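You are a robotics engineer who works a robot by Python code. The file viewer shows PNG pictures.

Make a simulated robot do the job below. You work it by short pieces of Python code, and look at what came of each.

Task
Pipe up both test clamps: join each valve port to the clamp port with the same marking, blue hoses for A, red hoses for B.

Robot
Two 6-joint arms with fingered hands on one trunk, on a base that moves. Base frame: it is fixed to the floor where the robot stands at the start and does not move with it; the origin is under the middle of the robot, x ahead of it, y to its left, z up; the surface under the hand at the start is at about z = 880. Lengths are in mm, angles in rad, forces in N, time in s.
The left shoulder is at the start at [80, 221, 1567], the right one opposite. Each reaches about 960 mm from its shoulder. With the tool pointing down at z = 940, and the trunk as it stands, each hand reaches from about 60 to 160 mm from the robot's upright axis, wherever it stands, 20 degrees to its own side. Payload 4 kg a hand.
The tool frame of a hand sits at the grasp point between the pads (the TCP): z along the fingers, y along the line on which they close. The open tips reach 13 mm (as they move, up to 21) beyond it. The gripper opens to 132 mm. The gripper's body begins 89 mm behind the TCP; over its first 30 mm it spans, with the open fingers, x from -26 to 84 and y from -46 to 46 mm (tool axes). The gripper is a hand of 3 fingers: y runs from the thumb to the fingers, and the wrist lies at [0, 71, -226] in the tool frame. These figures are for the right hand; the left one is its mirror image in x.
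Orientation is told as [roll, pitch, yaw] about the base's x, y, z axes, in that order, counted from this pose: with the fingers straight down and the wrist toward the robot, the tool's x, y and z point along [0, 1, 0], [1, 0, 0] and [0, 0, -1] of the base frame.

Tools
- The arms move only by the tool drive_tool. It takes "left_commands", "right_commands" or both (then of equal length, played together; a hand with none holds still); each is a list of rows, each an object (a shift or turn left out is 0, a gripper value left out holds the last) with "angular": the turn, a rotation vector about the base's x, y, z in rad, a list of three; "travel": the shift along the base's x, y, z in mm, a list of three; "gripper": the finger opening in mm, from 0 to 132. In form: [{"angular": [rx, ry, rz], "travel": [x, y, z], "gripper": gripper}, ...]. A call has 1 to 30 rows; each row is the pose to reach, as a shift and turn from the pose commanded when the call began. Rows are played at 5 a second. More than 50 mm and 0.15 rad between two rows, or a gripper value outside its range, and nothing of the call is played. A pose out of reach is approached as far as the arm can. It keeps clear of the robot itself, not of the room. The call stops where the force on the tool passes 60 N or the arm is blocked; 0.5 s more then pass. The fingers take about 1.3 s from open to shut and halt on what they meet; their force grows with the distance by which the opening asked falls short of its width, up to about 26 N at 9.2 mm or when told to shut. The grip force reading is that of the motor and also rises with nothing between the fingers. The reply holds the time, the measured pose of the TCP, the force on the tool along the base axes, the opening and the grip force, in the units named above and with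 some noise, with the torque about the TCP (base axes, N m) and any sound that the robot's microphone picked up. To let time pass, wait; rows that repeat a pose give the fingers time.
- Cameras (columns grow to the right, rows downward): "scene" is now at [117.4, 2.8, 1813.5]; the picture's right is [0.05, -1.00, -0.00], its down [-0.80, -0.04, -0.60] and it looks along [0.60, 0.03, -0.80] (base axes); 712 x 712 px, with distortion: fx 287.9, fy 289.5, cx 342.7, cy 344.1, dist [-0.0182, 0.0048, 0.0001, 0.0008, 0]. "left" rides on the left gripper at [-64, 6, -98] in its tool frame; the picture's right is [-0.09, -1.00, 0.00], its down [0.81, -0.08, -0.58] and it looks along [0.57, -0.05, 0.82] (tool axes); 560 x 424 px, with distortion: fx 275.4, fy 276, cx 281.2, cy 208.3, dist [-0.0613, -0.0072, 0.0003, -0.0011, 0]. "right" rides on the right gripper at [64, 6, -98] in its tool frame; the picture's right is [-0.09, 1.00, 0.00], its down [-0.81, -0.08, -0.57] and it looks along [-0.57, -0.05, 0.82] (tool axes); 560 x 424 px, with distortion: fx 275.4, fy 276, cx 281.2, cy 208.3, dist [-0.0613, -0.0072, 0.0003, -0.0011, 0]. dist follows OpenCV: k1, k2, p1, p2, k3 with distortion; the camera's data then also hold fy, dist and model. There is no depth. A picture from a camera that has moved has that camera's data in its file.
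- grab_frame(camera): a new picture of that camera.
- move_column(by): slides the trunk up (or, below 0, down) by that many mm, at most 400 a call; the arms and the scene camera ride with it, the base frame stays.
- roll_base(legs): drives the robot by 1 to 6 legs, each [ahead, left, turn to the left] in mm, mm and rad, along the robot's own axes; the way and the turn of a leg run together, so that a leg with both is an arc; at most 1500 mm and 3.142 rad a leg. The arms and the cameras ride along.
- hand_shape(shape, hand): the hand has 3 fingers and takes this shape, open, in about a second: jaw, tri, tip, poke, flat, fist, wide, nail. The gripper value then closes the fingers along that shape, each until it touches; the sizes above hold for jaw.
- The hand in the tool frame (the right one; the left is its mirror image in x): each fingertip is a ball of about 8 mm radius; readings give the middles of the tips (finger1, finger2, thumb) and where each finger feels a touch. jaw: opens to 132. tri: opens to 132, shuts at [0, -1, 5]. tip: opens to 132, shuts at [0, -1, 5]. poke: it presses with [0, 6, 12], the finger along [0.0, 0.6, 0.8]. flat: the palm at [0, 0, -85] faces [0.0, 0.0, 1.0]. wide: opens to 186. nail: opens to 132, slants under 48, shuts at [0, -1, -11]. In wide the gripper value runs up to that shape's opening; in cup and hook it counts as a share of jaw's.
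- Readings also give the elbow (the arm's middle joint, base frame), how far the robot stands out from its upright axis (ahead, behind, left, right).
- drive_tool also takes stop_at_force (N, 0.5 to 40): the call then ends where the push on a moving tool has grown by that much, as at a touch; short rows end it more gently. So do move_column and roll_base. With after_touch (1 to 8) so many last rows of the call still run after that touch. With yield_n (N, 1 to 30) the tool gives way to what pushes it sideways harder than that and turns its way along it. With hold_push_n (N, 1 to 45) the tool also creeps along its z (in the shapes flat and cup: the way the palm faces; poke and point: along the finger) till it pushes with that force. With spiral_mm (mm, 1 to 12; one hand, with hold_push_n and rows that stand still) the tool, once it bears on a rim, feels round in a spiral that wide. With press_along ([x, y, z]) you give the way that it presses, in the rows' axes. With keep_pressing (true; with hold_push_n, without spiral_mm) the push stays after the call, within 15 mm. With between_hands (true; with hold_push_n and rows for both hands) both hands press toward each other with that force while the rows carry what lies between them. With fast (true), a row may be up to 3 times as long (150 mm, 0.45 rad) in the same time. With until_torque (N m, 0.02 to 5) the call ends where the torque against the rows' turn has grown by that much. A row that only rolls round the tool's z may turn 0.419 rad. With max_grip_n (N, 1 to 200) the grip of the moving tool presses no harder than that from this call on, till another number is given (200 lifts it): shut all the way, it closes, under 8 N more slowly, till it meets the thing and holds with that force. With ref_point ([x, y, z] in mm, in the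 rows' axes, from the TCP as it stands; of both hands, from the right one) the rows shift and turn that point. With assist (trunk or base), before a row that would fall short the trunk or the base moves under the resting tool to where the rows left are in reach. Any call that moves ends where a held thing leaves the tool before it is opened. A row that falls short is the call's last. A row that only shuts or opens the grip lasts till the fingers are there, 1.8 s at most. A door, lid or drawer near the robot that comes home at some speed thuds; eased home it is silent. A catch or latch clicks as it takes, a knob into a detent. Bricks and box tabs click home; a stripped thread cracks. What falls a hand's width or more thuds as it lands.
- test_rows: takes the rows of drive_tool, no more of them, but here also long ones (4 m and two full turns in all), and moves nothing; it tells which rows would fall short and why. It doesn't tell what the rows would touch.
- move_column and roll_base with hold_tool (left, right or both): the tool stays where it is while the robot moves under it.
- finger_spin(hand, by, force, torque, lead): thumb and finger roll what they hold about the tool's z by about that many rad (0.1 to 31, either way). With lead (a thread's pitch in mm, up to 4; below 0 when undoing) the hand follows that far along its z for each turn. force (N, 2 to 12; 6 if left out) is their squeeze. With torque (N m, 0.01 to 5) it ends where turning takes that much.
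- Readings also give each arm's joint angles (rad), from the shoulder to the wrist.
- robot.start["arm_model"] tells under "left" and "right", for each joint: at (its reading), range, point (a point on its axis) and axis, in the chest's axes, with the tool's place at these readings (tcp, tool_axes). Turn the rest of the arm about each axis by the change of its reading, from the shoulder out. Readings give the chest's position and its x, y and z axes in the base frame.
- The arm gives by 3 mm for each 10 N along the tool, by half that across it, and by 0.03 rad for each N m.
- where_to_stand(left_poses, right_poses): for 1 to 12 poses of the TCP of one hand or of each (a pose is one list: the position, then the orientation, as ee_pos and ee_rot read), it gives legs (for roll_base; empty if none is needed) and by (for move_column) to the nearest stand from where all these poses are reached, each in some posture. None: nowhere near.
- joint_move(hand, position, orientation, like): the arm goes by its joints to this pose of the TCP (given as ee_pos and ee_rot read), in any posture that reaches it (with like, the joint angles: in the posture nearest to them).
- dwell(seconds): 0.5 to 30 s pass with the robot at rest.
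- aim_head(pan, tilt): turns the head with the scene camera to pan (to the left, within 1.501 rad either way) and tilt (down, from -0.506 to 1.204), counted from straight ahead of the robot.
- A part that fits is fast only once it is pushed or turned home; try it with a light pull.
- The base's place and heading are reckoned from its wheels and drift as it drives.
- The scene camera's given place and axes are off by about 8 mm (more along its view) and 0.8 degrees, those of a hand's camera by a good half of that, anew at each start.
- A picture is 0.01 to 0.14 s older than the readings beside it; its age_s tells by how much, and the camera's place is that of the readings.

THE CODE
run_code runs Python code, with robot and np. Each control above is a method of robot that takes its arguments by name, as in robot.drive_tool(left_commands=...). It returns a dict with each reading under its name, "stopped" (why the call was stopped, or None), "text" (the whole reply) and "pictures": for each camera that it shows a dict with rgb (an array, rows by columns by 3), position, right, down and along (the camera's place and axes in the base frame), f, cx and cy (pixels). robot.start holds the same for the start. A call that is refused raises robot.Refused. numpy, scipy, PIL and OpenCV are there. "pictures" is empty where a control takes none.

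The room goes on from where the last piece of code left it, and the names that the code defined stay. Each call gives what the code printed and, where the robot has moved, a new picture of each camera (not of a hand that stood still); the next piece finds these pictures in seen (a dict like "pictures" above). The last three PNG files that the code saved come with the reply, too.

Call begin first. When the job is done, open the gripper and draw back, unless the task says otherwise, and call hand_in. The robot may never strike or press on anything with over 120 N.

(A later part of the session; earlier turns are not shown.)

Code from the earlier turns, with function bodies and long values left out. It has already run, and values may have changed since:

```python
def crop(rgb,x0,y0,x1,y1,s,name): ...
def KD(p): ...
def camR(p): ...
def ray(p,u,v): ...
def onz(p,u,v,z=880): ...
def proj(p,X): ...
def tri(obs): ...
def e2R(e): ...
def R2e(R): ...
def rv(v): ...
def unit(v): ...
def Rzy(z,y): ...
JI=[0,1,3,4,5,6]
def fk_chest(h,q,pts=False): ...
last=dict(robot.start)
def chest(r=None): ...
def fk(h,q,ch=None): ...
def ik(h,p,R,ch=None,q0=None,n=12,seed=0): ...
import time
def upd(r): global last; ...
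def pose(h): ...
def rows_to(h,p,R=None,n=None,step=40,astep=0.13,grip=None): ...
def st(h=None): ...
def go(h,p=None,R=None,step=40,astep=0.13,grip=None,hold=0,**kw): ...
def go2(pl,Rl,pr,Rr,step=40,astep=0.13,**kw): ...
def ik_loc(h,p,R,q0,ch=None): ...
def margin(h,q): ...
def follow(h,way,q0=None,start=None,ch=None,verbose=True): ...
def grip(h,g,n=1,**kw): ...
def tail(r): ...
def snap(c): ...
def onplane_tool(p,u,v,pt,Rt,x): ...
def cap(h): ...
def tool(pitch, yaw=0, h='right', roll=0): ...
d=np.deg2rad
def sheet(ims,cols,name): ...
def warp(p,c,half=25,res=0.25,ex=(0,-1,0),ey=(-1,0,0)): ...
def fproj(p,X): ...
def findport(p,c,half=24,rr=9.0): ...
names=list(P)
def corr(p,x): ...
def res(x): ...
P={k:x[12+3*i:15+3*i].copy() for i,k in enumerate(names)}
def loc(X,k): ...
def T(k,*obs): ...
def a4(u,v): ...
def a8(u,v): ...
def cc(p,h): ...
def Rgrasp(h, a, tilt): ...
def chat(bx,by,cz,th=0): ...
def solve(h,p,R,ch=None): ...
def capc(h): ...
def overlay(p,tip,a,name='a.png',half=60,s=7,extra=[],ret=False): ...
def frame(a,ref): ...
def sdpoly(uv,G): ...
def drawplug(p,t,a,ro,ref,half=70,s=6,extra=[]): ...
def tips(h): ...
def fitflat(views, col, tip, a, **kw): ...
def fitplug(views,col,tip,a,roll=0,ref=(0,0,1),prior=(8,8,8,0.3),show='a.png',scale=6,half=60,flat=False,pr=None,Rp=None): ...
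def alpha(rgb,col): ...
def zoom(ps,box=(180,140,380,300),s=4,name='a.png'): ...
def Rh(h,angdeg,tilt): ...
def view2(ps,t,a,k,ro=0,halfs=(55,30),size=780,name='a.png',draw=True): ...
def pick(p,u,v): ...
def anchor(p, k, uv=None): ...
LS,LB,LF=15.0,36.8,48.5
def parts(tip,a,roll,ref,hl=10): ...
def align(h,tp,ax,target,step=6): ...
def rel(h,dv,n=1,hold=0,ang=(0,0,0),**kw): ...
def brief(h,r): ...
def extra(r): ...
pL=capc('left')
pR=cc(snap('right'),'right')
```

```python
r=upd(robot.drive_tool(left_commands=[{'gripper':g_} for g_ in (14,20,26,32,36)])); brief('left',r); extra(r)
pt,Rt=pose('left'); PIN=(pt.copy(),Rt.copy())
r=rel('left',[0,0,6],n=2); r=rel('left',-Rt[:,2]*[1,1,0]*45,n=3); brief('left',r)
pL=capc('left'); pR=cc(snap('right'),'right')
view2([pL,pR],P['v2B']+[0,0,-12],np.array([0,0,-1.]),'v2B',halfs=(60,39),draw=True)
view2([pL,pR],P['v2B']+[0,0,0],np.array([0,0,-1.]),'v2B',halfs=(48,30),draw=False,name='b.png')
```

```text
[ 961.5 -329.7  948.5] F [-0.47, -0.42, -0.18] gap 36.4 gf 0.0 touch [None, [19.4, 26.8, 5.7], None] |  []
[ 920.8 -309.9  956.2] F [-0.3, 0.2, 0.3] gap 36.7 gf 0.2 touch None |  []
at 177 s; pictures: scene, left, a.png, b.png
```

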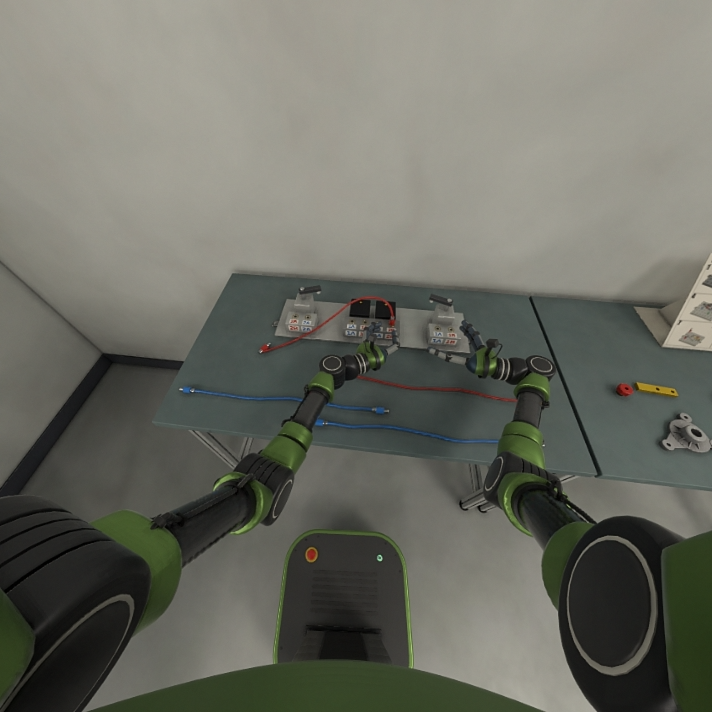

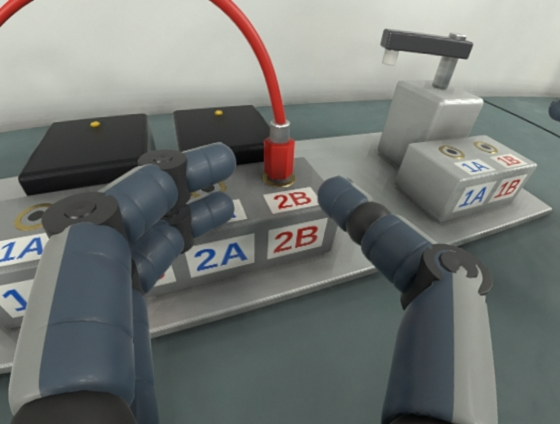

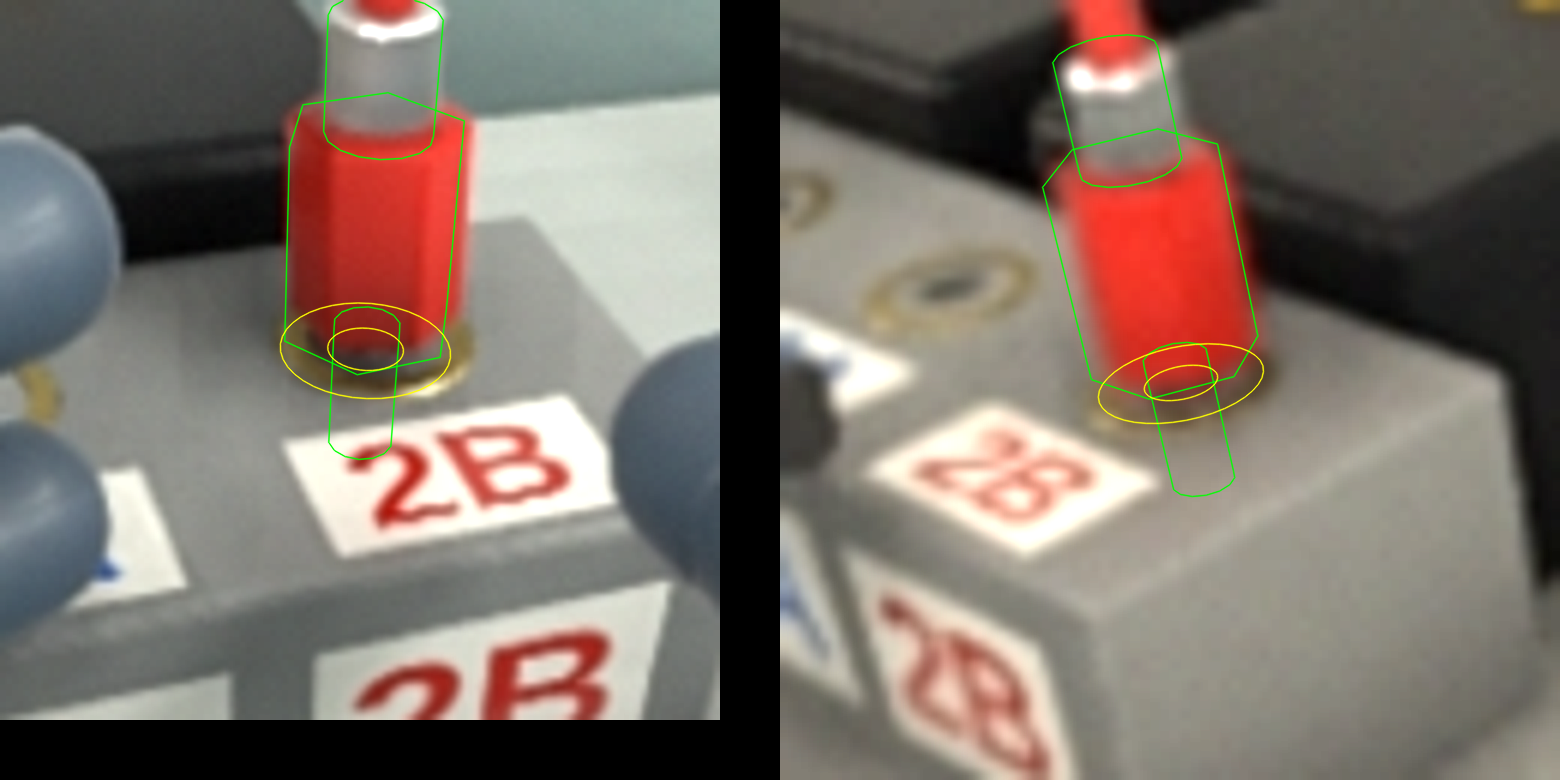

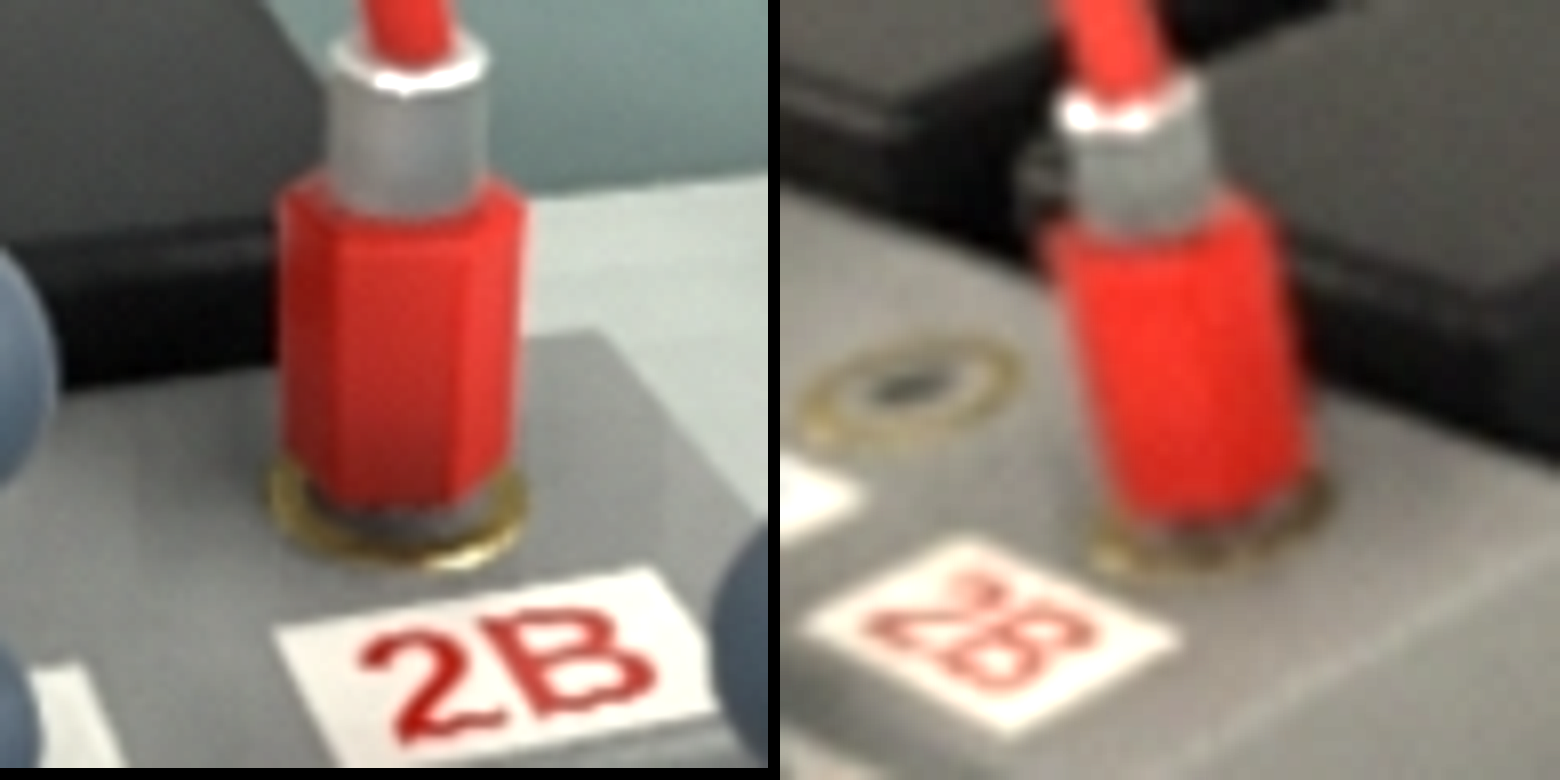

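```python
Rt=PIN[1]; zh=unit(Rt[:,2]*[1,1,0])
tgt=P['v2B']-zh*4.5+[0,0,28.5]; print(tgt,PIN[0])
r=go('left',tgt,Rt,step=15); brief('left',r)
r=upd(robot.drive_tool(left_commands=[{'gripper':0}]*3,max_grip_n=16)); brief('left',r)
pL=snap('left'); 
for i in range(14):
    r=rel('left',-zh*0.15+[0,0,-2.0],hold=2); brief('left',r)
    if extra(r) or r['left_mean force'][2]>26 or r['stopped']: break
pL2=capc('left'); pR=cc(snap('right'),'right')
view2([pL2,pR],P['v2B']+[0,0,0],np.array([0,0,-1.]),'v2B',halfs=(78,39),draw=False)
```

```text
[ 965.216 -331.478  956.221] [ 961.5 -329.7  948.5]
[ 963.6 -331.1  953.3] F [-0.6, 1.1, 0.4] gap 36.7 gf 0.1 touch None |  []
[ 964.1 -331.6  953. ] F [-0.41, -0.25, 0.13] gap 13.2 gf 16.2 touch [[-12.0, 6.2, 4.3], [10.5, 8.2, 5.0], [-0.1, -8.5, 4.2]] |  []
[ 964.1 -331.6  952.8] F [-1.42, 0.19, 2.14] gap 13.1 gf 16.3 touch [[-12.0, 6.3, 3.8], [11.0, 7.4, 4.8], [-0.6, -8.9, 4.2]] |  []
[ 964.7 -331.3  953.2] F [-1.41, 0.77, 5.34] gap 13.2 gf 16.3 touch [[-11.8, 5.8, 4.1], [10.2, 7.5, 4.9], [0.2, -9.0, 3.6]] |  []
[ 964.5 -331.1  953.1] F [-0.97, 0.31, 7.13] gap 13.2 gf 16.3 touch [[-12.7, 6.2, 4.3], [11.2, 8.0, 4.8], [-0.2, -9.3, 4.0]] |  []
[ 965.4 -330.5  952.4] F [-1.8, 0.53, 9.41] gap 13.2 gf 15.6 touch [[-12.0, 5.2, 3.6], [11.2, 7.5, 4.8], [0.0, -9.3, 4.1]] |  []
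[ 964.6 -331.   950.5] F [-1.53, -0.18, 9.44] gap 13.2 gf 15.5 touch [[-12.3, 5.6, 4.5], [11.4, 7.9, 4.4], [-0.2, -8.1, 4.1]] |  [('heard', 'snap')]
   SOUND ['heard: snap']
at 185 s; pictures: scene, left, a.png
```

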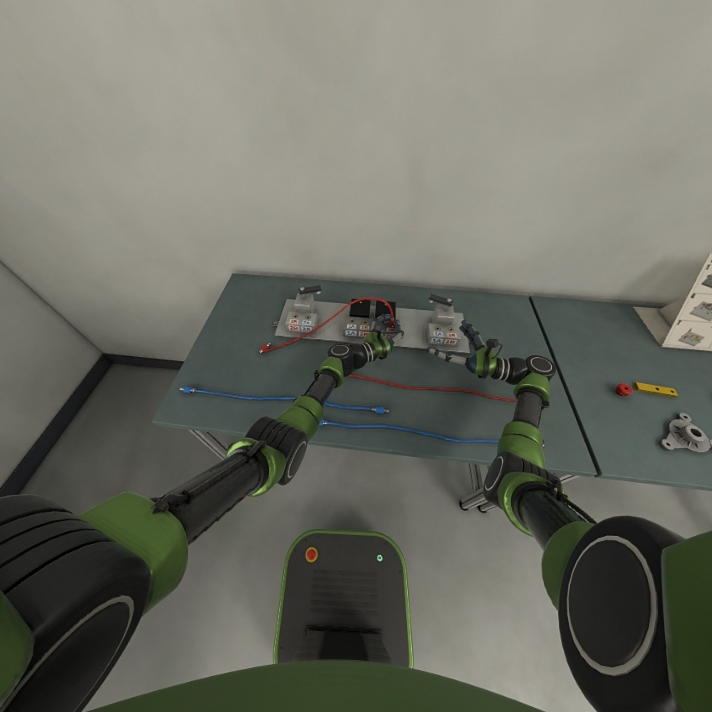

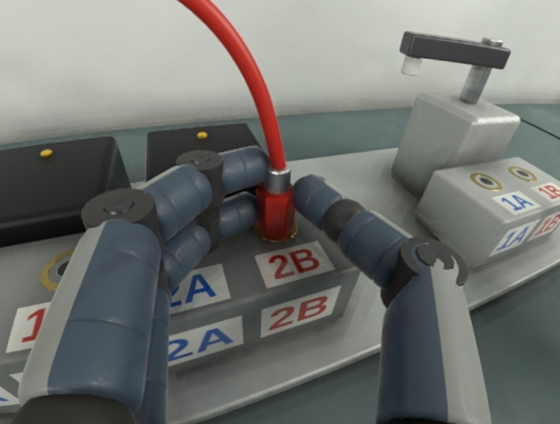

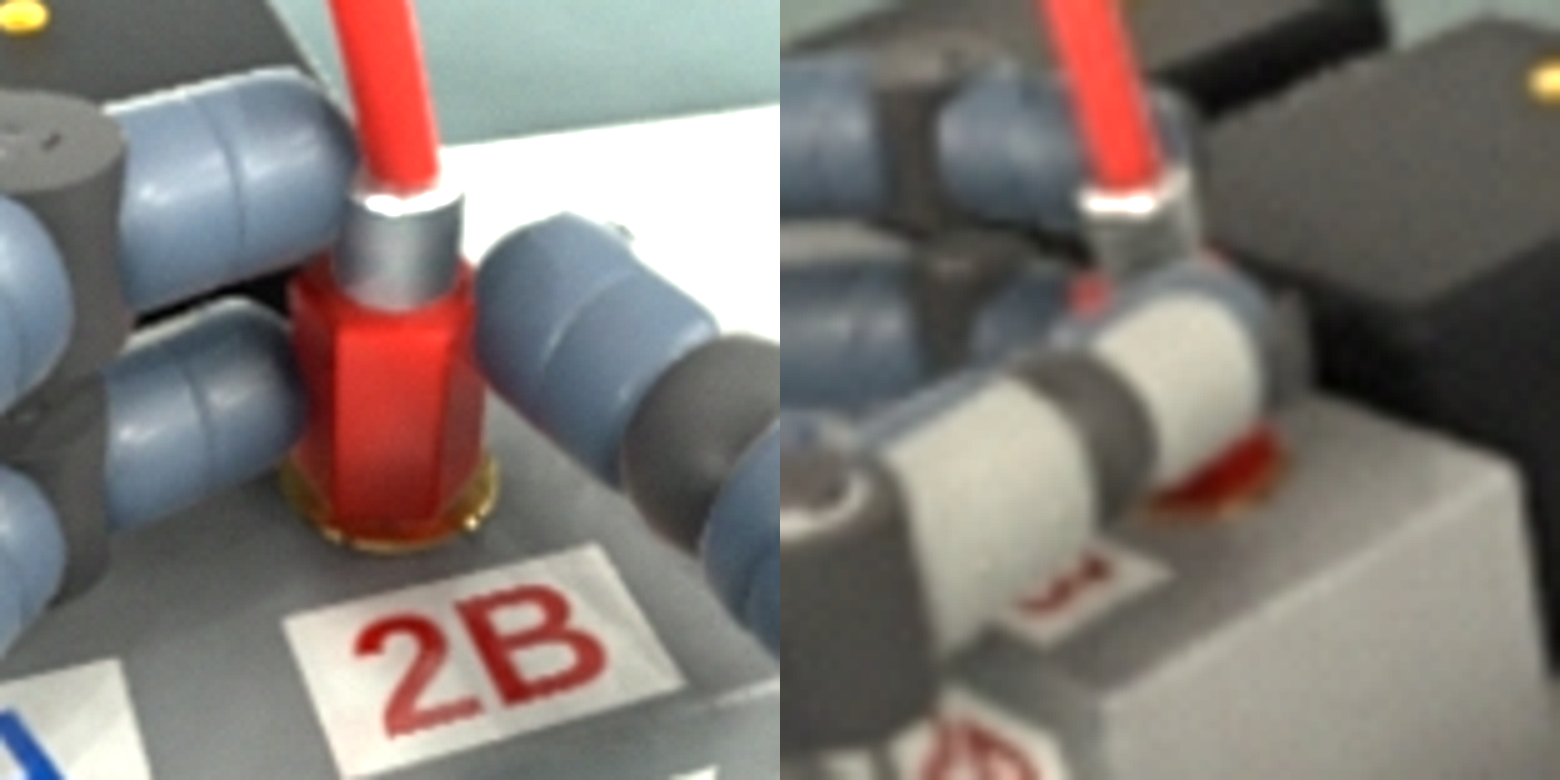

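```python
for i in range(2):
    r=rel('left',[0,0,-2.0],hold=2); brief('left',r); extra(r)
for i in range(10):
    r=rel('left',[0,0,2.5],hold=2); brief('left',r); extra(r)
    if r['left_mean force'][2]<-5: break
f=r['left_mean force'][2]
r=rel('left',[0,0,f*0.6],hold=2); brief('left',r)
r=upd(robot.drive_tool(left_commands=[{'gripper':g_} for g_ in (16,22,28,34,36)])); brief('left',r); extra(r)
r=rel('left',[0,0,5],n=1); r=rel('left',-zh*70,n=3); brief('left',r)
pL=capc('left'); pR=cc(snap('right'),'right')
view2([pL,pR],P['v2B']+[0,0,0],np.array([0,0,-1.]),'v2B',halfs=(48,30),draw=False)
```

```text
[ 964.6 -331.3  950. ] F [-1.52, 0.93, 12.37] gap 13.2 gf 16.4 touch [[-12.2, 5.7, 2.7], [11.5, 7.9, 4.7], [0.4, -8.2, 3.7]] |  []
[ 965.6 -332.5  950.9] F [-2.25, 0.22, 16.29] gap 13.2 gf 16.0 touch [[-11.7, 5.8, 4.0], [10.9, 7.4, 4.5], [-0.4, -8.8, 3.3]] |  []
[ 965.7 -332.2  951.2] F [-1.99, 0.64, 13.25] gap 13.1 gf 16.1 touch [[-11.9, 5.3, 4.2], [11.1, 8.0, 4.7], [0.2, -10.2, 4.4]] |  []
[ 965.5 -331.5  950. ] F [-1.57, 1.9, 8.29] gap 13.1 gf 15.8 touch [[-11.6, 4.9, 4.2], [10.7, 7.7, 5.0], [0.0, -10.0, 4.6]] |  []
[ 965.6 -331.6  950.2] F [-2.31, 1.48, 5.62] gap 13.1 gf 16.2 touch [[-12.6, 5.0, 2.7], [11.1, 7.7, 5.4], [0.1, -10.1, 3.4]] |  []
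[ 965.3 -331.3  950.4] F [-0.55, -0.4, 1.65] gap 13.1 gf 16.4 touch [[-12.3, 5.8, 3.9], [10.9, 7.8, 4.9], [0.2, -10.3, 4.3]] |  []
[ 964.2 -331.   951.4] F [0.95, 0.45, -0.33] gap 13.1 gf 15.7 touch [[-11.5, 5.3, 2.8], [10.9, 8.5, 5.6], [-0.1, -9.4, 5.3]] |  []
[ 963.9 -331.8  954.7] F [0.97, 1.1, -4.22] gap 13.1 gf 16.1 touch [[-10.3, 4.4, 2.5], [10.8, 7.9, 5.2], [-0.2, -9.4, 4.9]] |  []
[ 964.5 -332.1  962.4] F [0.47, 1.63, 0.17] gap 12.5 gf 16.2 touch [[-11.9, 4.7, 2.6], [11.2, 7.6, 5.4], [1.1, -10.5, 5.3]] |  [('heard', 'pop')]
   SOUND ['heard: pop']
[ 964.9 -331.8  962.6] F [0.5, 1.1, -0.08] gap 12.5 gf 15.7 touch [[-11.9, 4.8, 3.0], [10.8, 6.7, 4.2], [0.1, -10.3, 4.2]] |  []
[ 964.7 -330.6  963. ] F [0.4, 0.91, -0.67] gap 12.5 gf 16.2 touch [[-12.1, 4.9, 3.2], [10.8, 6.9, 4.7], [0.5, -9.8, 4.9]] |  []
[ 964.  -331.1  966.3] F [0.37, 0.09, -0.41] gap 13.2 gf 15.8 touch [[-11.5, 4.4, 4.4], [10.5, 6.7, 3.1], [0.0, -11.2, 6.3]] |  []
[ 964.2 -331.2  966.3] F [-0.23, 0.09, -0.3] gap 12.9 gf 16.3 touch [[-12.5, 4.4, 3.6], [11.6, 6.3, 2.8], [0.6, -11.0, 6.5]] |  []
[ 964.2 -331.2  966.3] F [-0.01, 0.0, -0.43] gap 35.2 gf 0.0 touch None |  []
[ 901.2 -300.7  971.7] F [0.4, -0.8, -0.1] gap 35.6 gf 0.1 touch None |  []
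at 201 s; pictures: scene, left, a.png
```

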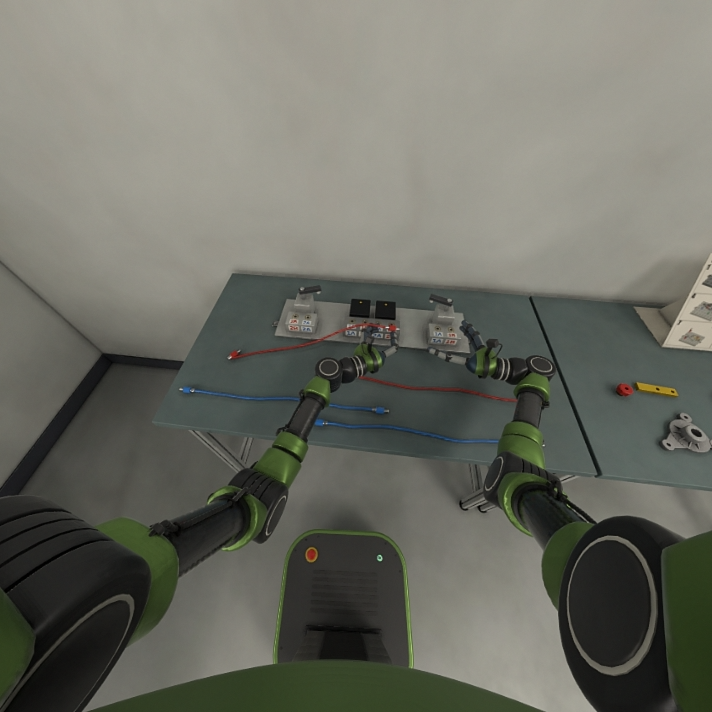

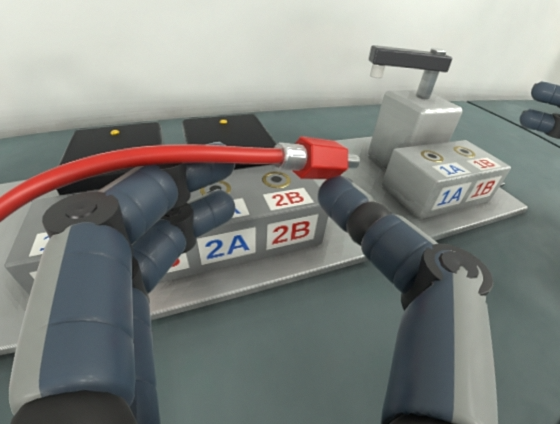

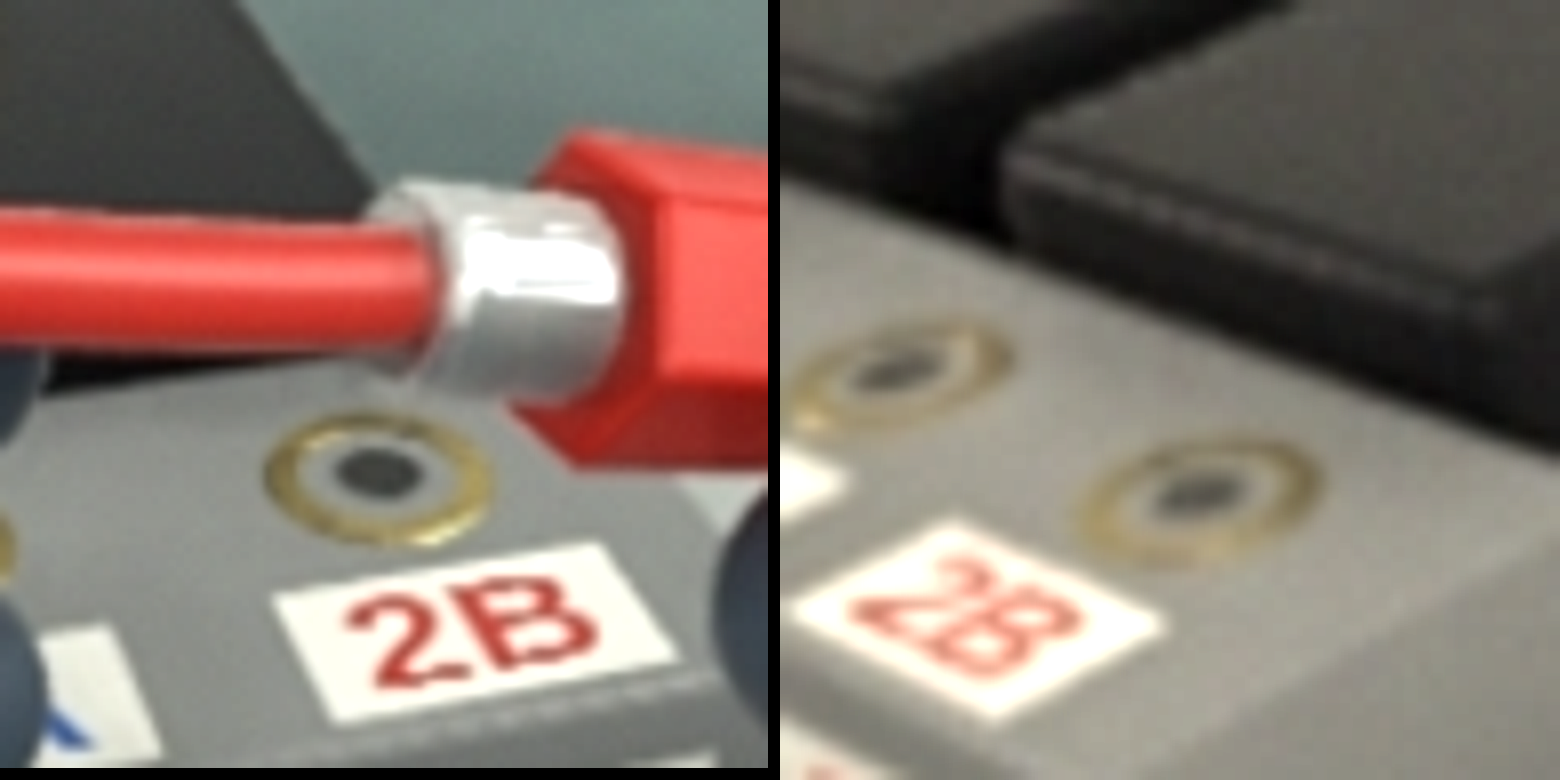

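```python
pt,Rt=pose('left')
r=go('left',pt+[-55,0,0],Rt,step=8); brief('left',r); a1=snap('left')
pt,Rt=pose('left'); R2_=Rh('left',-205,-62)
o=follow('left',[([842,-300,920],R2_)])
r=go('left',[842,-300,920],R2_,step=6,astep=0.05,stop_at_force=6); brief('left',r); extra(r); a2=snap('left')
sheet([a1['rgb'],a2['rgb']],2,'a.png')
```

```text
[ 844.9 -299.8  971.3] F [0.6, 0.7, -0.6] gap 35.7 gf 0.1 touch None |  []
left [ 842. -300.  920.] q [-0.386  0.177  0.     1.461  1.037 -0.91   0.733] margin 1.09 err 0.0 maxstep 0.24
[ 842.4 -302.   920.1] F [-0.3, -1.1, -0.7] gap 35.7 gf 0.1 touch None |  []
at 206 s; pictures: scene, left, a.png
```

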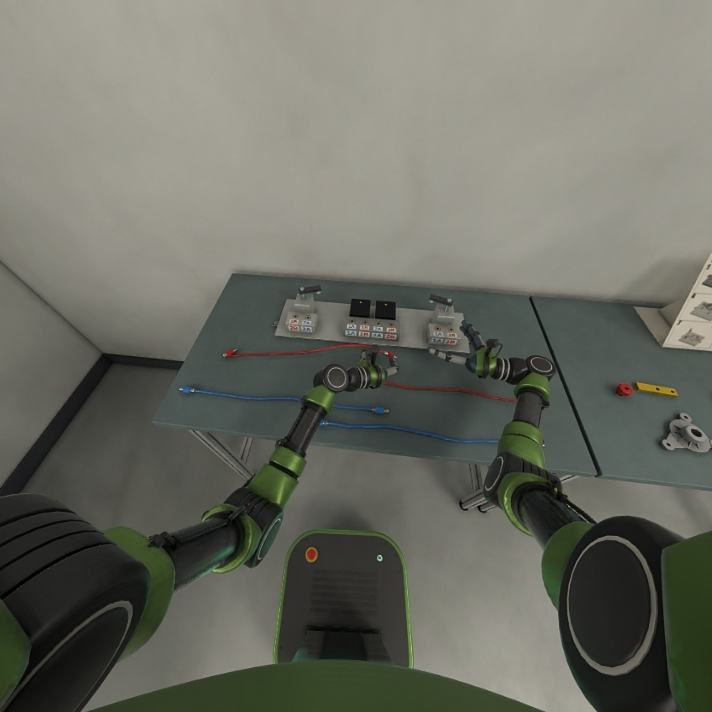

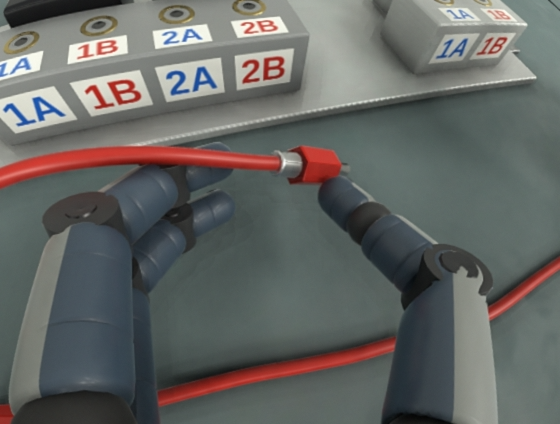

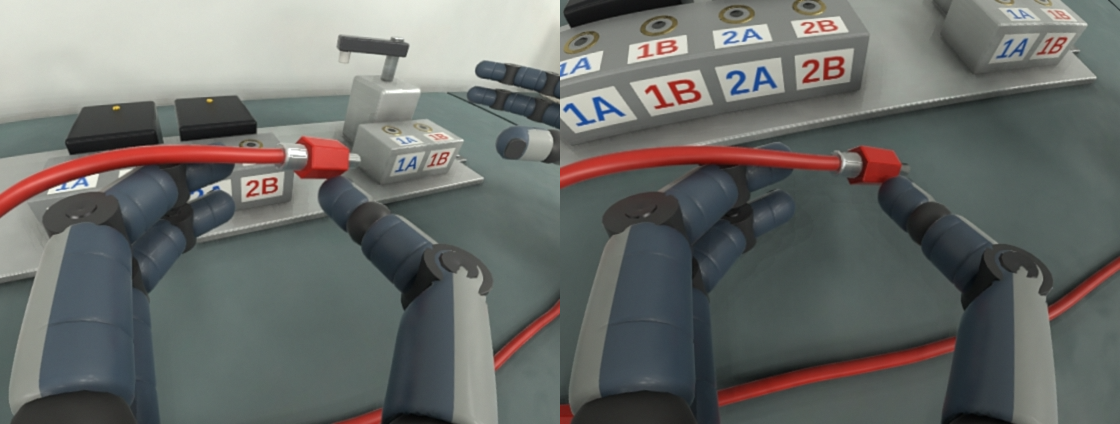

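```python
R2_=Rh('left',-195,-15)
o=follow('left',[([828,-300,905],R2_)])
r=go('left',[828,-300,905],R2_,step=6,astep=0.06,stop_at_force=6); brief('left',r); extra(r)
```

```text
left [ 828. -300.  905.] q [-0.428  0.522  0.     1.235  0.657 -1.414  1.646] margin 0.59 err 0.0 maxstep 0.22
[ 829.2 -299.9  904.4] F [-0.1, 0.5, 0.3] gap 35.7 gf 0.1 touch None |  []
at 210 s; pictures: scene, left
```

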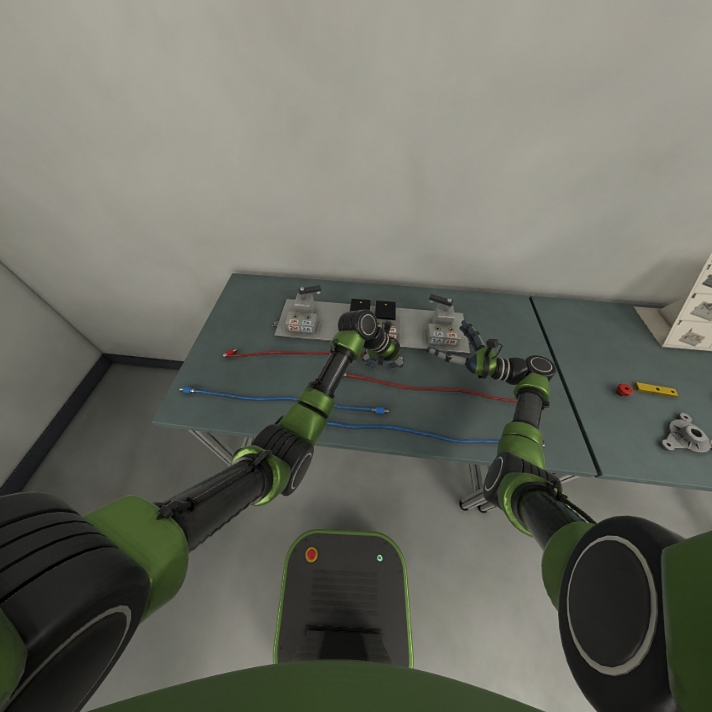

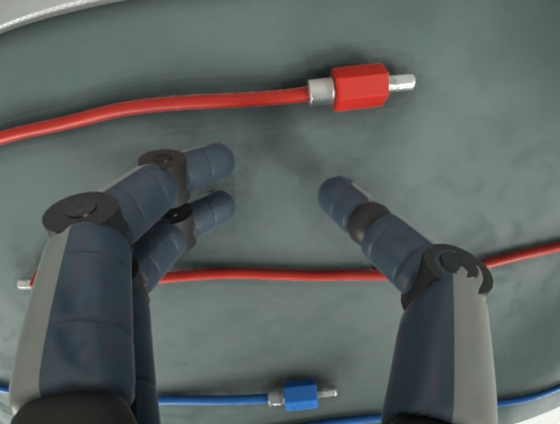

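```python
p1=capc('left')
t0_=onz(p1,415,81,887.5); r0_=onz(p1,308,94,887.5); ZT=879.7
F1=fitflat([p1],'red',t0_,t0_-r0_,half=70,scale=6); print(F1,np.degrees(np.arctan2(F1[1][1],F1[1][0])))
r=go('left',[800,-250,1020],Rh('left',-195,-45),step=30)
def gpose(h,t,a,s=16.5):
    a=unit(np.array(a)*[1,1,0]); Rg=Rgrasp(h,a,0); g=np.array(t)-a*(LS+s); g[2]=ZT+15.3; return g,Rg
def stands(h,poses,xs=(150,200,260,320),ys=range(-700,201,100),zs=(1400,1480,1560),top=6):
    out=[]
    for bx in xs:
        for by in ys:
            for cz in zs:
                ch=chat(bx,by,cz); m=9; qs=[]
                for p,R in poses:
                    w=p+R@[0,71,-226]; sh=np.array([bx+80,by+(221 if h=='left' else -221),cz])
                    if np.linalg.norm(w-sh)>735: m=-9;break
                    q=solve(h,p,R,ch)
                    if q is None: m=-9;break
                    m=min(m,margin(h,q),q[3]-0.25); qs.append(q)
                    if m<0: break
                if m>0: out.append((round(m,2),bx,by,cz,qs))
    out.sort(key=lambda o:-o[0])
    for o in out[:top]: print(h,o[:4],[q[JI].round(2) for q in o[4]])
    return out
def ipose(h,k,yaw,up=22,pitch=3):
    R=tool(d(pitch),d(yaw),h); sx=1 if h=='left' else -1
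    return P[k]-R@np.array([32*sx,0,11.])+[0,0,up],R
t0=time.time()
_=stands('right',[gpose('right',*F1[:2]),ipose('right','v2B',15,0)],ys=range(-400,101,100))
_=stands('left',[gpose('left',*F1[:2]),ipose('left','v2B',-15,0)],ys=range(-800,-400,100)); print(time.time()-t0)
```

```text
(array([ 863.853, -367.596,  887.643]), array([-0.051, -0.999, -0.   ]), np.float64(-0.19514195516628144), 0.08518299344825858) -92.93494047140915
right (np.float64(0.18), 320, -300, 1560) [array([-0.33,  0.7 ,  0.43,  0.25, -1.79,  0.35]), array([-0.16,  0.18,  0.77,  2.04, -0.94, -0.72])]
right (np.float64(0.09), 260, -300, 1480) [array([-0.29,  0.88,  0.34,  0.23, -1.89,  0.34]), array([-0.14,  0.21,  1.02,  1.82, -0.86, -0.38])]
right (np.float64(0.06), 320, -200, 1560) [array([-0.15,  0.54,  0.71,  0.14, -1.95,  0.21]), array([ 0.12,  0.18,  0.78,  1.83, -1.15, -0.62])]
right (np.float64(0.03), 320, -400, 1480) [array([-0.48,  0.72,  0.65,  0.37, -1.97,  0.57]), array([-0.41,  0.11,  1.15,  1.98, -0.6 , -0.47])]
right (np.float64(0.03), 320, -100, 1560) [array([ 0.04,  0.52,  0.76,  0.01, -1.98,  0.02]), array([ 0.38,  0.28,  0.63,  1.68, -1.36, -0.63])]
left (np.float64(0.34), 260, -800, 1400) [array([ 0.5 ,  0.39,  1.45,  0.36, -1.24,  2.58]), array([ 0.73,  0.63,  0.6 ,  1.49, -1.67, -0.31])]
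left (np.float64(0.32), 320, -700, 1480) [array([ 0.35,  0.1 ,  1.6 ,  0.29, -1.07,  2.68]), array([ 0.65,  0.31,  0.88,  1.52, -1.59, -0.35])]
left (np.float64(0.25), 320, -800, 1400) [array([ 0.56,  0.25,  1.65,  0.39, -1.32,  2.55]), array([ 0.81,  0.43,  0.94,  1.49, -1.75, -0.17])]
left (np.float64(0.25), 320, -700, 1400) [array([ 0.35,  0.13,  1.8 ,  0.27, -1.29,  2.75]), array([ 0.65,  0.21,  1.26,  1.52, -1.61, -0.06])]
left (np.float64(0.23), 260, -700, 1400) [array([ 0.31,  0.28,  1.6 ,  0.24, -1.23,  2.78]), array([ 0.58,  0.37,  1.04,  1.53, -1.53, -0.13])]
left (np.float64(0.23), 260, -700, 1480) [array([ 0.31,  0.26,  1.4 ,  0.27, -1.01,  2.71]), array([ 0.58,  0.55,  0.48,  1.55, -1.52, -0.51])]
3.1569764614105225
at 212 s; pictures: scene, left, a.png
```

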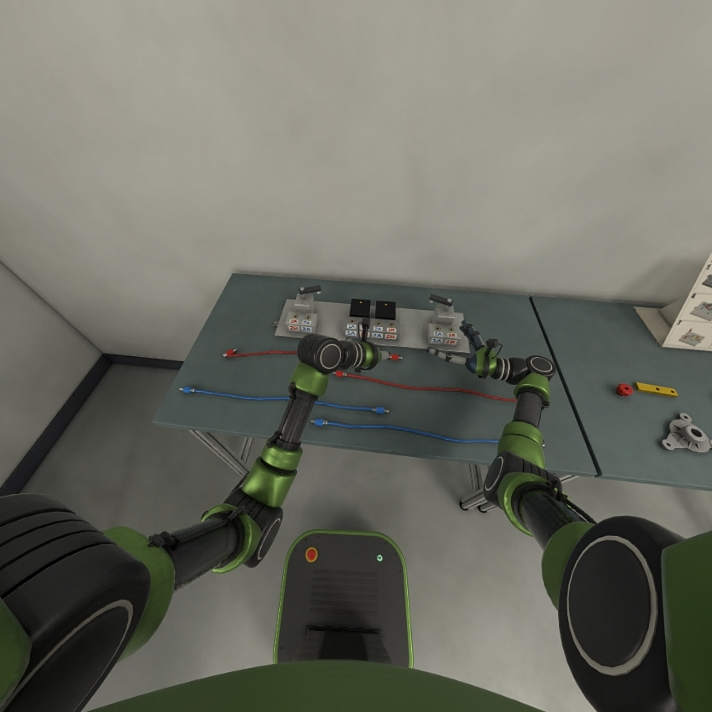

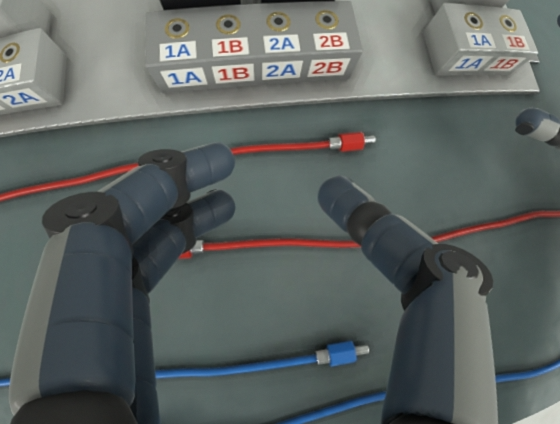

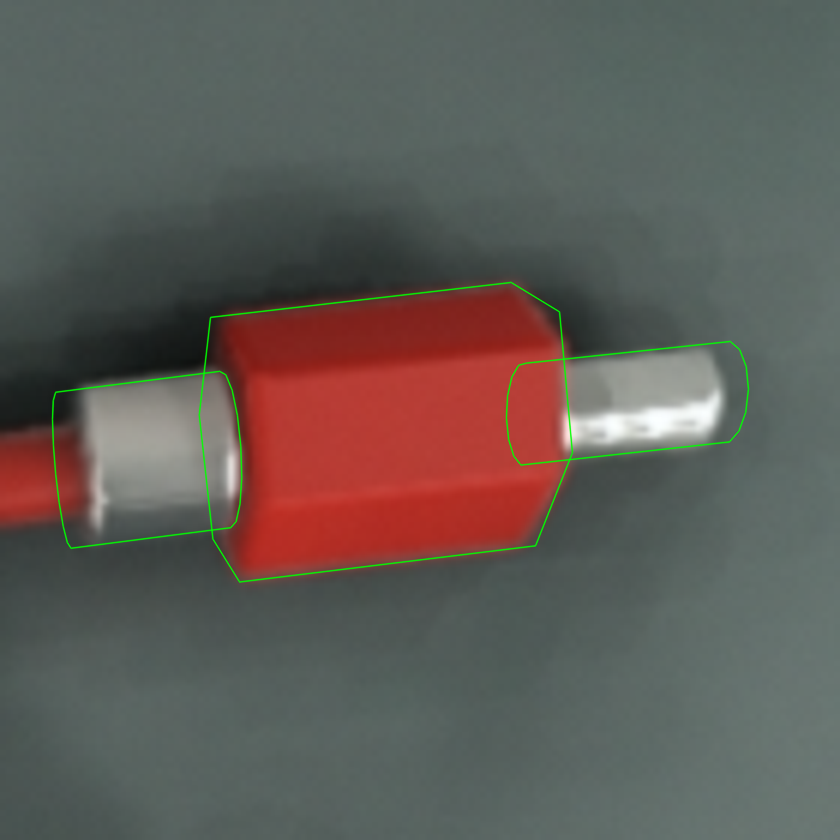

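```python
LS,LB,LF=13.7,35.4,47.2
def parts(tip,a,roll,ref,hl=10):
    u,v=frame(a,ref); out=[]
    for s0,s1,r,n,col in [(0,LS,3.4,14,0),(LS,LB,9.05,6,1),(LB,LF,5.2,16,0),(LF,LF+hl,3.1,12,1)]:
        th=np.arange(n)*2*np.pi/n+(roll+np.pi/6 if n==6 else 0)
        out.append((np.vstack([tip-a*ss+r*(np.outer(np.cos(th),u)+np.outer(np.sin(th),v)) for ss in(s0,s1)]),col))
    return out
F1=fitflat([p1],'red',F1[0],F1[1],show=None); print(F1)
ps=seen['scene']
for n,(u,v,z) in dict(cardbase=(660,347,880),cardback=(634,308,880),knob=(624,389,890),basefront=(345,530,250),basefront0=(345,530,100),leg=(465,508,0),leg2=(483,510,0),legL=(251,480,0),edge=(598,477,880),edgeL=(153,423,880)).items(): print(n,onz(ps,u,v,z))
o=follow('right',[([760,-470,1060],tool(d(25),d(25)))]); go('right',[760,-470,1060],tool(d(25),d(25)))
for bx,by in [(200,-720),(200,-760)]:
    for p,R in [gpose('left',*F1[:2]),ipose('left','v2B',-15,0)]: print(solve('left',p,R,chat(bx,by,1401)))
```

```text
(array([ 863.752, -366.278,  887.645]), array([-0.054, -0.999, -0.   ]), np.float64(-0.026979935597132264), 0.07789788255881189)
cardbase [  938.127 -1234.868   880.   ]
cardback [ 1119.517 -1248.096   880.   ]
knob [  763.876 -1017.204   890.   ]
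basefront [ 416.755 -204.345  250.   ]
basefront0 [ 427.808 -204.564  100.   ]
leg [ 560.204 -805.172   -0.   ]
leg2 [ 555.655 -894.114    0.   ]
legL [631.538 305.756   0.   ]
edge [ 513.293 -830.446  880.   ]
edgeL [590.787 345.345 880.   ]
right [ 760. -470. 1060.] q [ 0.546  0.057  0.     1.998  1.34  -1.854  0.718] margin 0.14 err 0.0 maxstep 0.38
[ 0.312  0.453  0.     1.339  0.254 -1.144  2.747]
[ 0.55   0.64   0.     0.582  1.551 -1.5   -0.311]
[ 0.381  0.493  0.     1.275  0.301 -1.139  2.669]
None
at 214 s; pictures: scene, right
```

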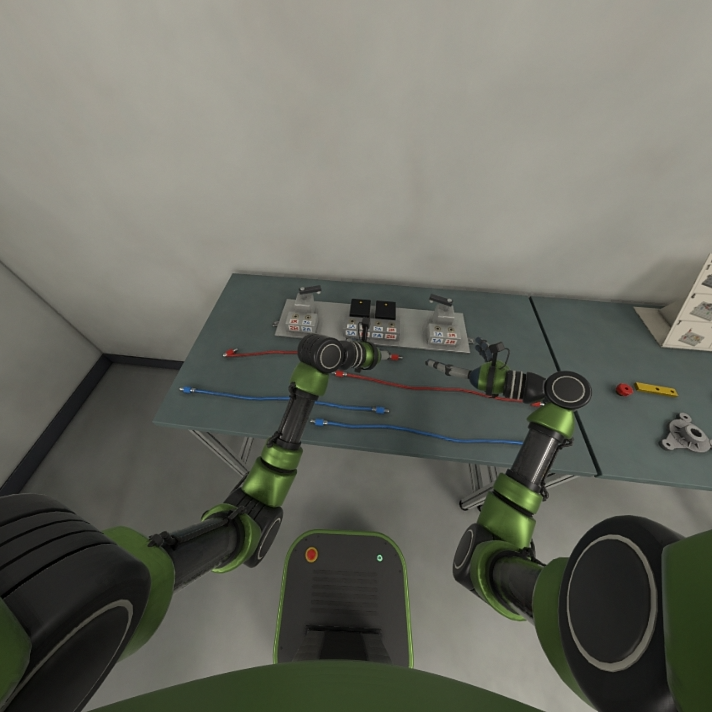

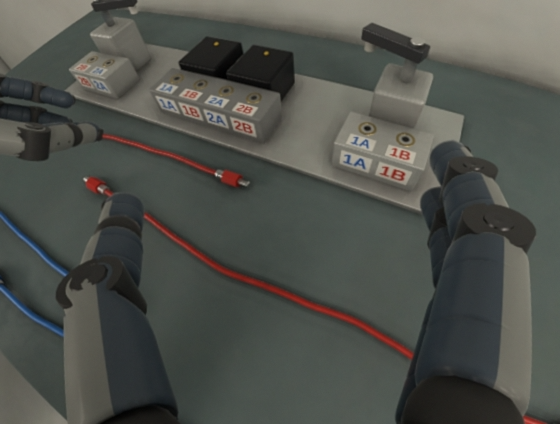

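```python
def roll_to(x,y,th=0.0,**kw):
    bx,by,bt=last['robot x, y, heading']; v=rv([0,0,-bt])@[x-bx,y-by,0]
    r=upd(robot.roll_base(legs=[[float(v[0]),float(v[1]),float(th-bt) if abs(th-bt)>0.02 else 0.0]],**kw)); tail(r); extra(r); print('base',last['robot x, y, heading']); return r
roll_to(250,-720)
g,Rg=gpose('left',*F1[:2])
way=[([820,-480,1020],Rh('left',-150,-30)),(g+[0,0,90],Rg),(g+[0,0,30],Rg)]
o=follow('left',way); assert min(x[1] for x in o)>0.05
for w in way[:2]: r=go('left',*w,grip=40)
p1=capc('left'); F1=fitflat([p1],'red',F1[0],F1[1]); print(F1)
```

```text
base [253.3, -723.5, 0.012]
left [ 820. -480. 1020.] q [ 0.056  0.076  0.     2.167  0.419 -1.494  1.969] margin 0.40 err 0.0 maxstep 0.10
left [ 865.378 -336.122  985.   ] q [ 0.334  0.394  0.     1.705  0.251 -1.445  2.798] margin 0.20 err 0.0 maxstep 0.11
left [ 865.378 -336.122  925.   ] q [ 0.334  0.34   0.     1.601  0.26  -1.293  2.757] margin 0.22 err 0.0 maxstep 0.08
(array([ 865.601, -372.453,  887.689]), array([-0.052, -0.999, -0.   ]), np.float64(-0.02848595859035549), 0.07598715293049542)
at 223 s; pictures: scene, right, left, a.png
```

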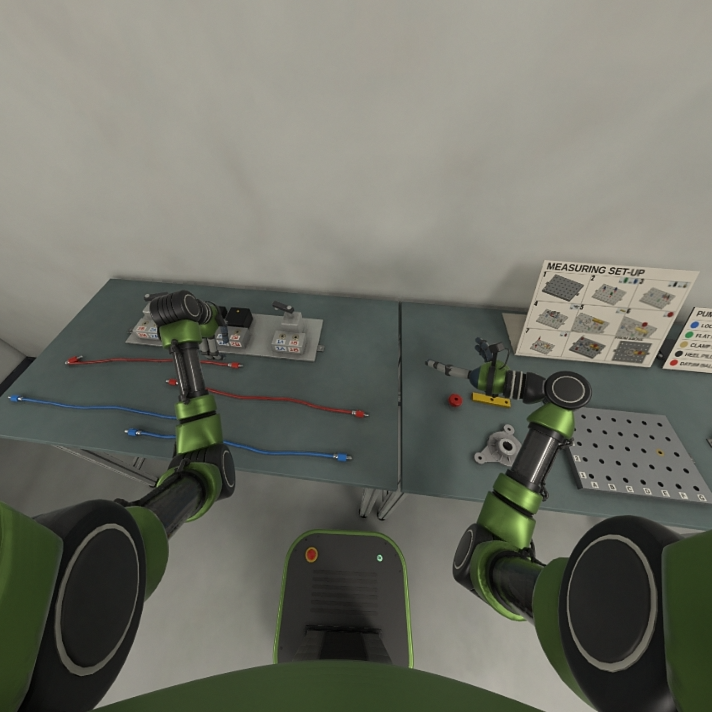

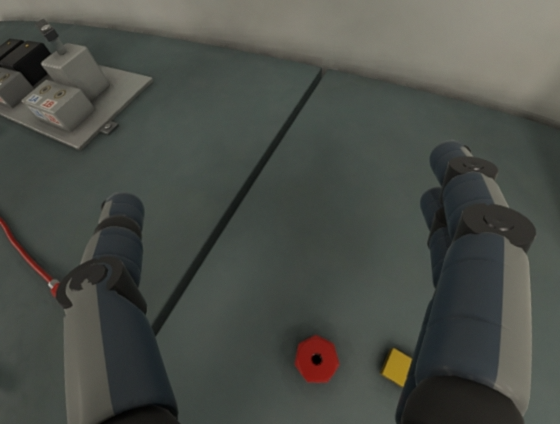

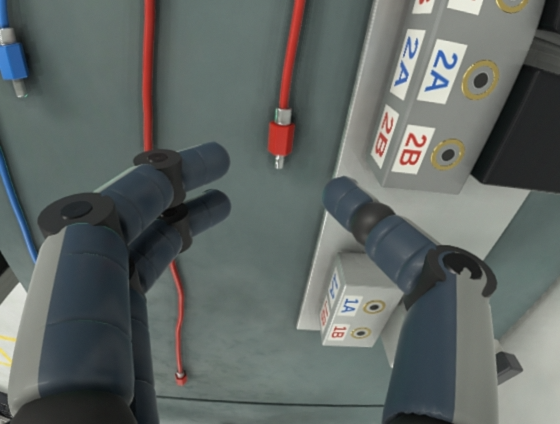

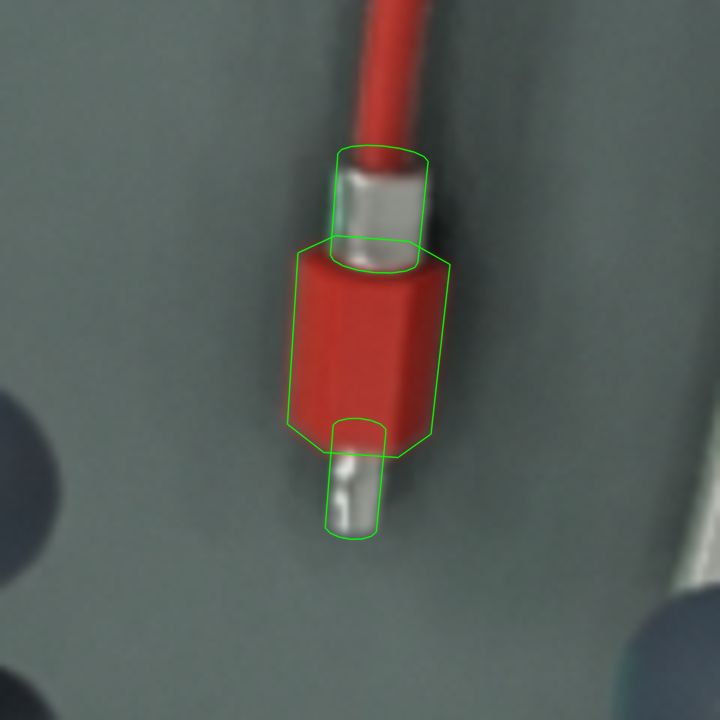

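```python
def relocate(ps,keys=None,thr=0.72,half=26):
    D=[]
    for p in ps:
        for k in (keys or names):
            uv=fproj(p,P[k])[0]
            if not(15<uv[0]<545 and 15<uv[1]<409) or np.linalg.norm(P[k]-p['position'])>400 or (P[k]-p['position'])@p['along']<30: continue
            uv,sc,X,_=findport(p,P[k],half)
            if sc>thr: D.append(X-P[k]); print('  ',k,round(sc,2),X-P[k])
    if D:
        s=np.median(D,0)
        for k in P: P[k]=P[k]+s
        print('shift',s)
relocate([p1])
def grasp(h,col,F,s=17.5):
    g,Rg=gpose(h,F[0],F[1],s)
    r=go(h,g+[0,0,30],Rg,grip=36,step=20)
    p=capc(h); F=fitflat([p],col,F[0],F[1],show='b.png'); print('fit',F)
    assert F[3]<0.2
    g,Rg=gpose(h,F[0],F[1],s)
    r=go(h,g+[0,0,8],Rg,grip=30,step=12)
    r=go(h,g+[0,0,-7],Rg,step=1.3,stop_at_force=3); brief(h,r)
    e=Rg.T@(g-pose(h)[0]); print('offset in tool',e)
    r=upd(robot.drive_tool(**{h+'_commands':[{'gripper':22}]*3},hold_push_n=5)); brief(h,r)
    r=upd(robot.drive_tool(**{h+'_commands':[{'gripper':0}]*4},max_grip_n=12,hold_push_n=5)); brief(h,r)
    a1=snap(h)
    r=rel(h,[0,0,18],n=4); brief(h,r); extra(r); a2=snap(h)
    zoom([a1,a2],box=(210,130,350,270),s=5)
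    return F
F1=grasp('left','red',F1)
```

```text
v2A 0.97 [ 0.5  -6.25  0.  ]
   v2B 0.96 [ 0.5  -6.25  0.  ]
   c1A 0.86 [ 0.25 -7.5   0.  ]
   c1B 0.82 [ 0.25 -8.5   0.  ]
shift [ 0.375 -6.875  0.   ]
fit (array([ 866.118, -372.042,  887.66 ]), array([-0.052, -0.999, -0.   ]), np.float64(-0.13838282846482358), 0.10885149248870214)
  >> stopped in row 10 (left hand): the force on the tool changed by as much as was asked; the commanded pose now lies on the row's line, as far along as the tool got | stopped in row 10 (left hand): the force on the tool changed by as much as was asked; the commanded pose now lies on the row's line, as far along as the tool got
[ 867.6 -341.   894.6] F [0.5, 0.2, 0.1] gap 30.7 gf 0.0 touch None | stopped in row 10 (left hand): the force on the tool changed by as muc []
offset in tool [-0.122 -0.125 -0.4  ]
[ 868.8 -340.4  895. ] F [-0.59, -0.17, 5.29] gap 22.3 gf 0.0 touch [[-10.8, 19.4, 15.5], [12.6, 18.2, 16.1], [-0.4, -23.2, 15.1]] |  []
[ 869.  -340.3  895.1] F [0.41, -0.26, 5.06] gap 10.4 gf 11.9 touch [[-11.1, 6.5, 6.7], [11.0, 7.8, 9.0], [-0.3, -10.3, 7.2]] |  []
[ 867.4 -339.8  910.5] F [0.7, -0.1, 0.1] gap 10.0 gf 12.5 touch [[-12.3, 5.9, 7.4], [11.7, 8.2, 7.9], [-0.1, -9.2, 6.7]] |  []
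at 232 s; pictures: scene, left, b.png, a.png
```

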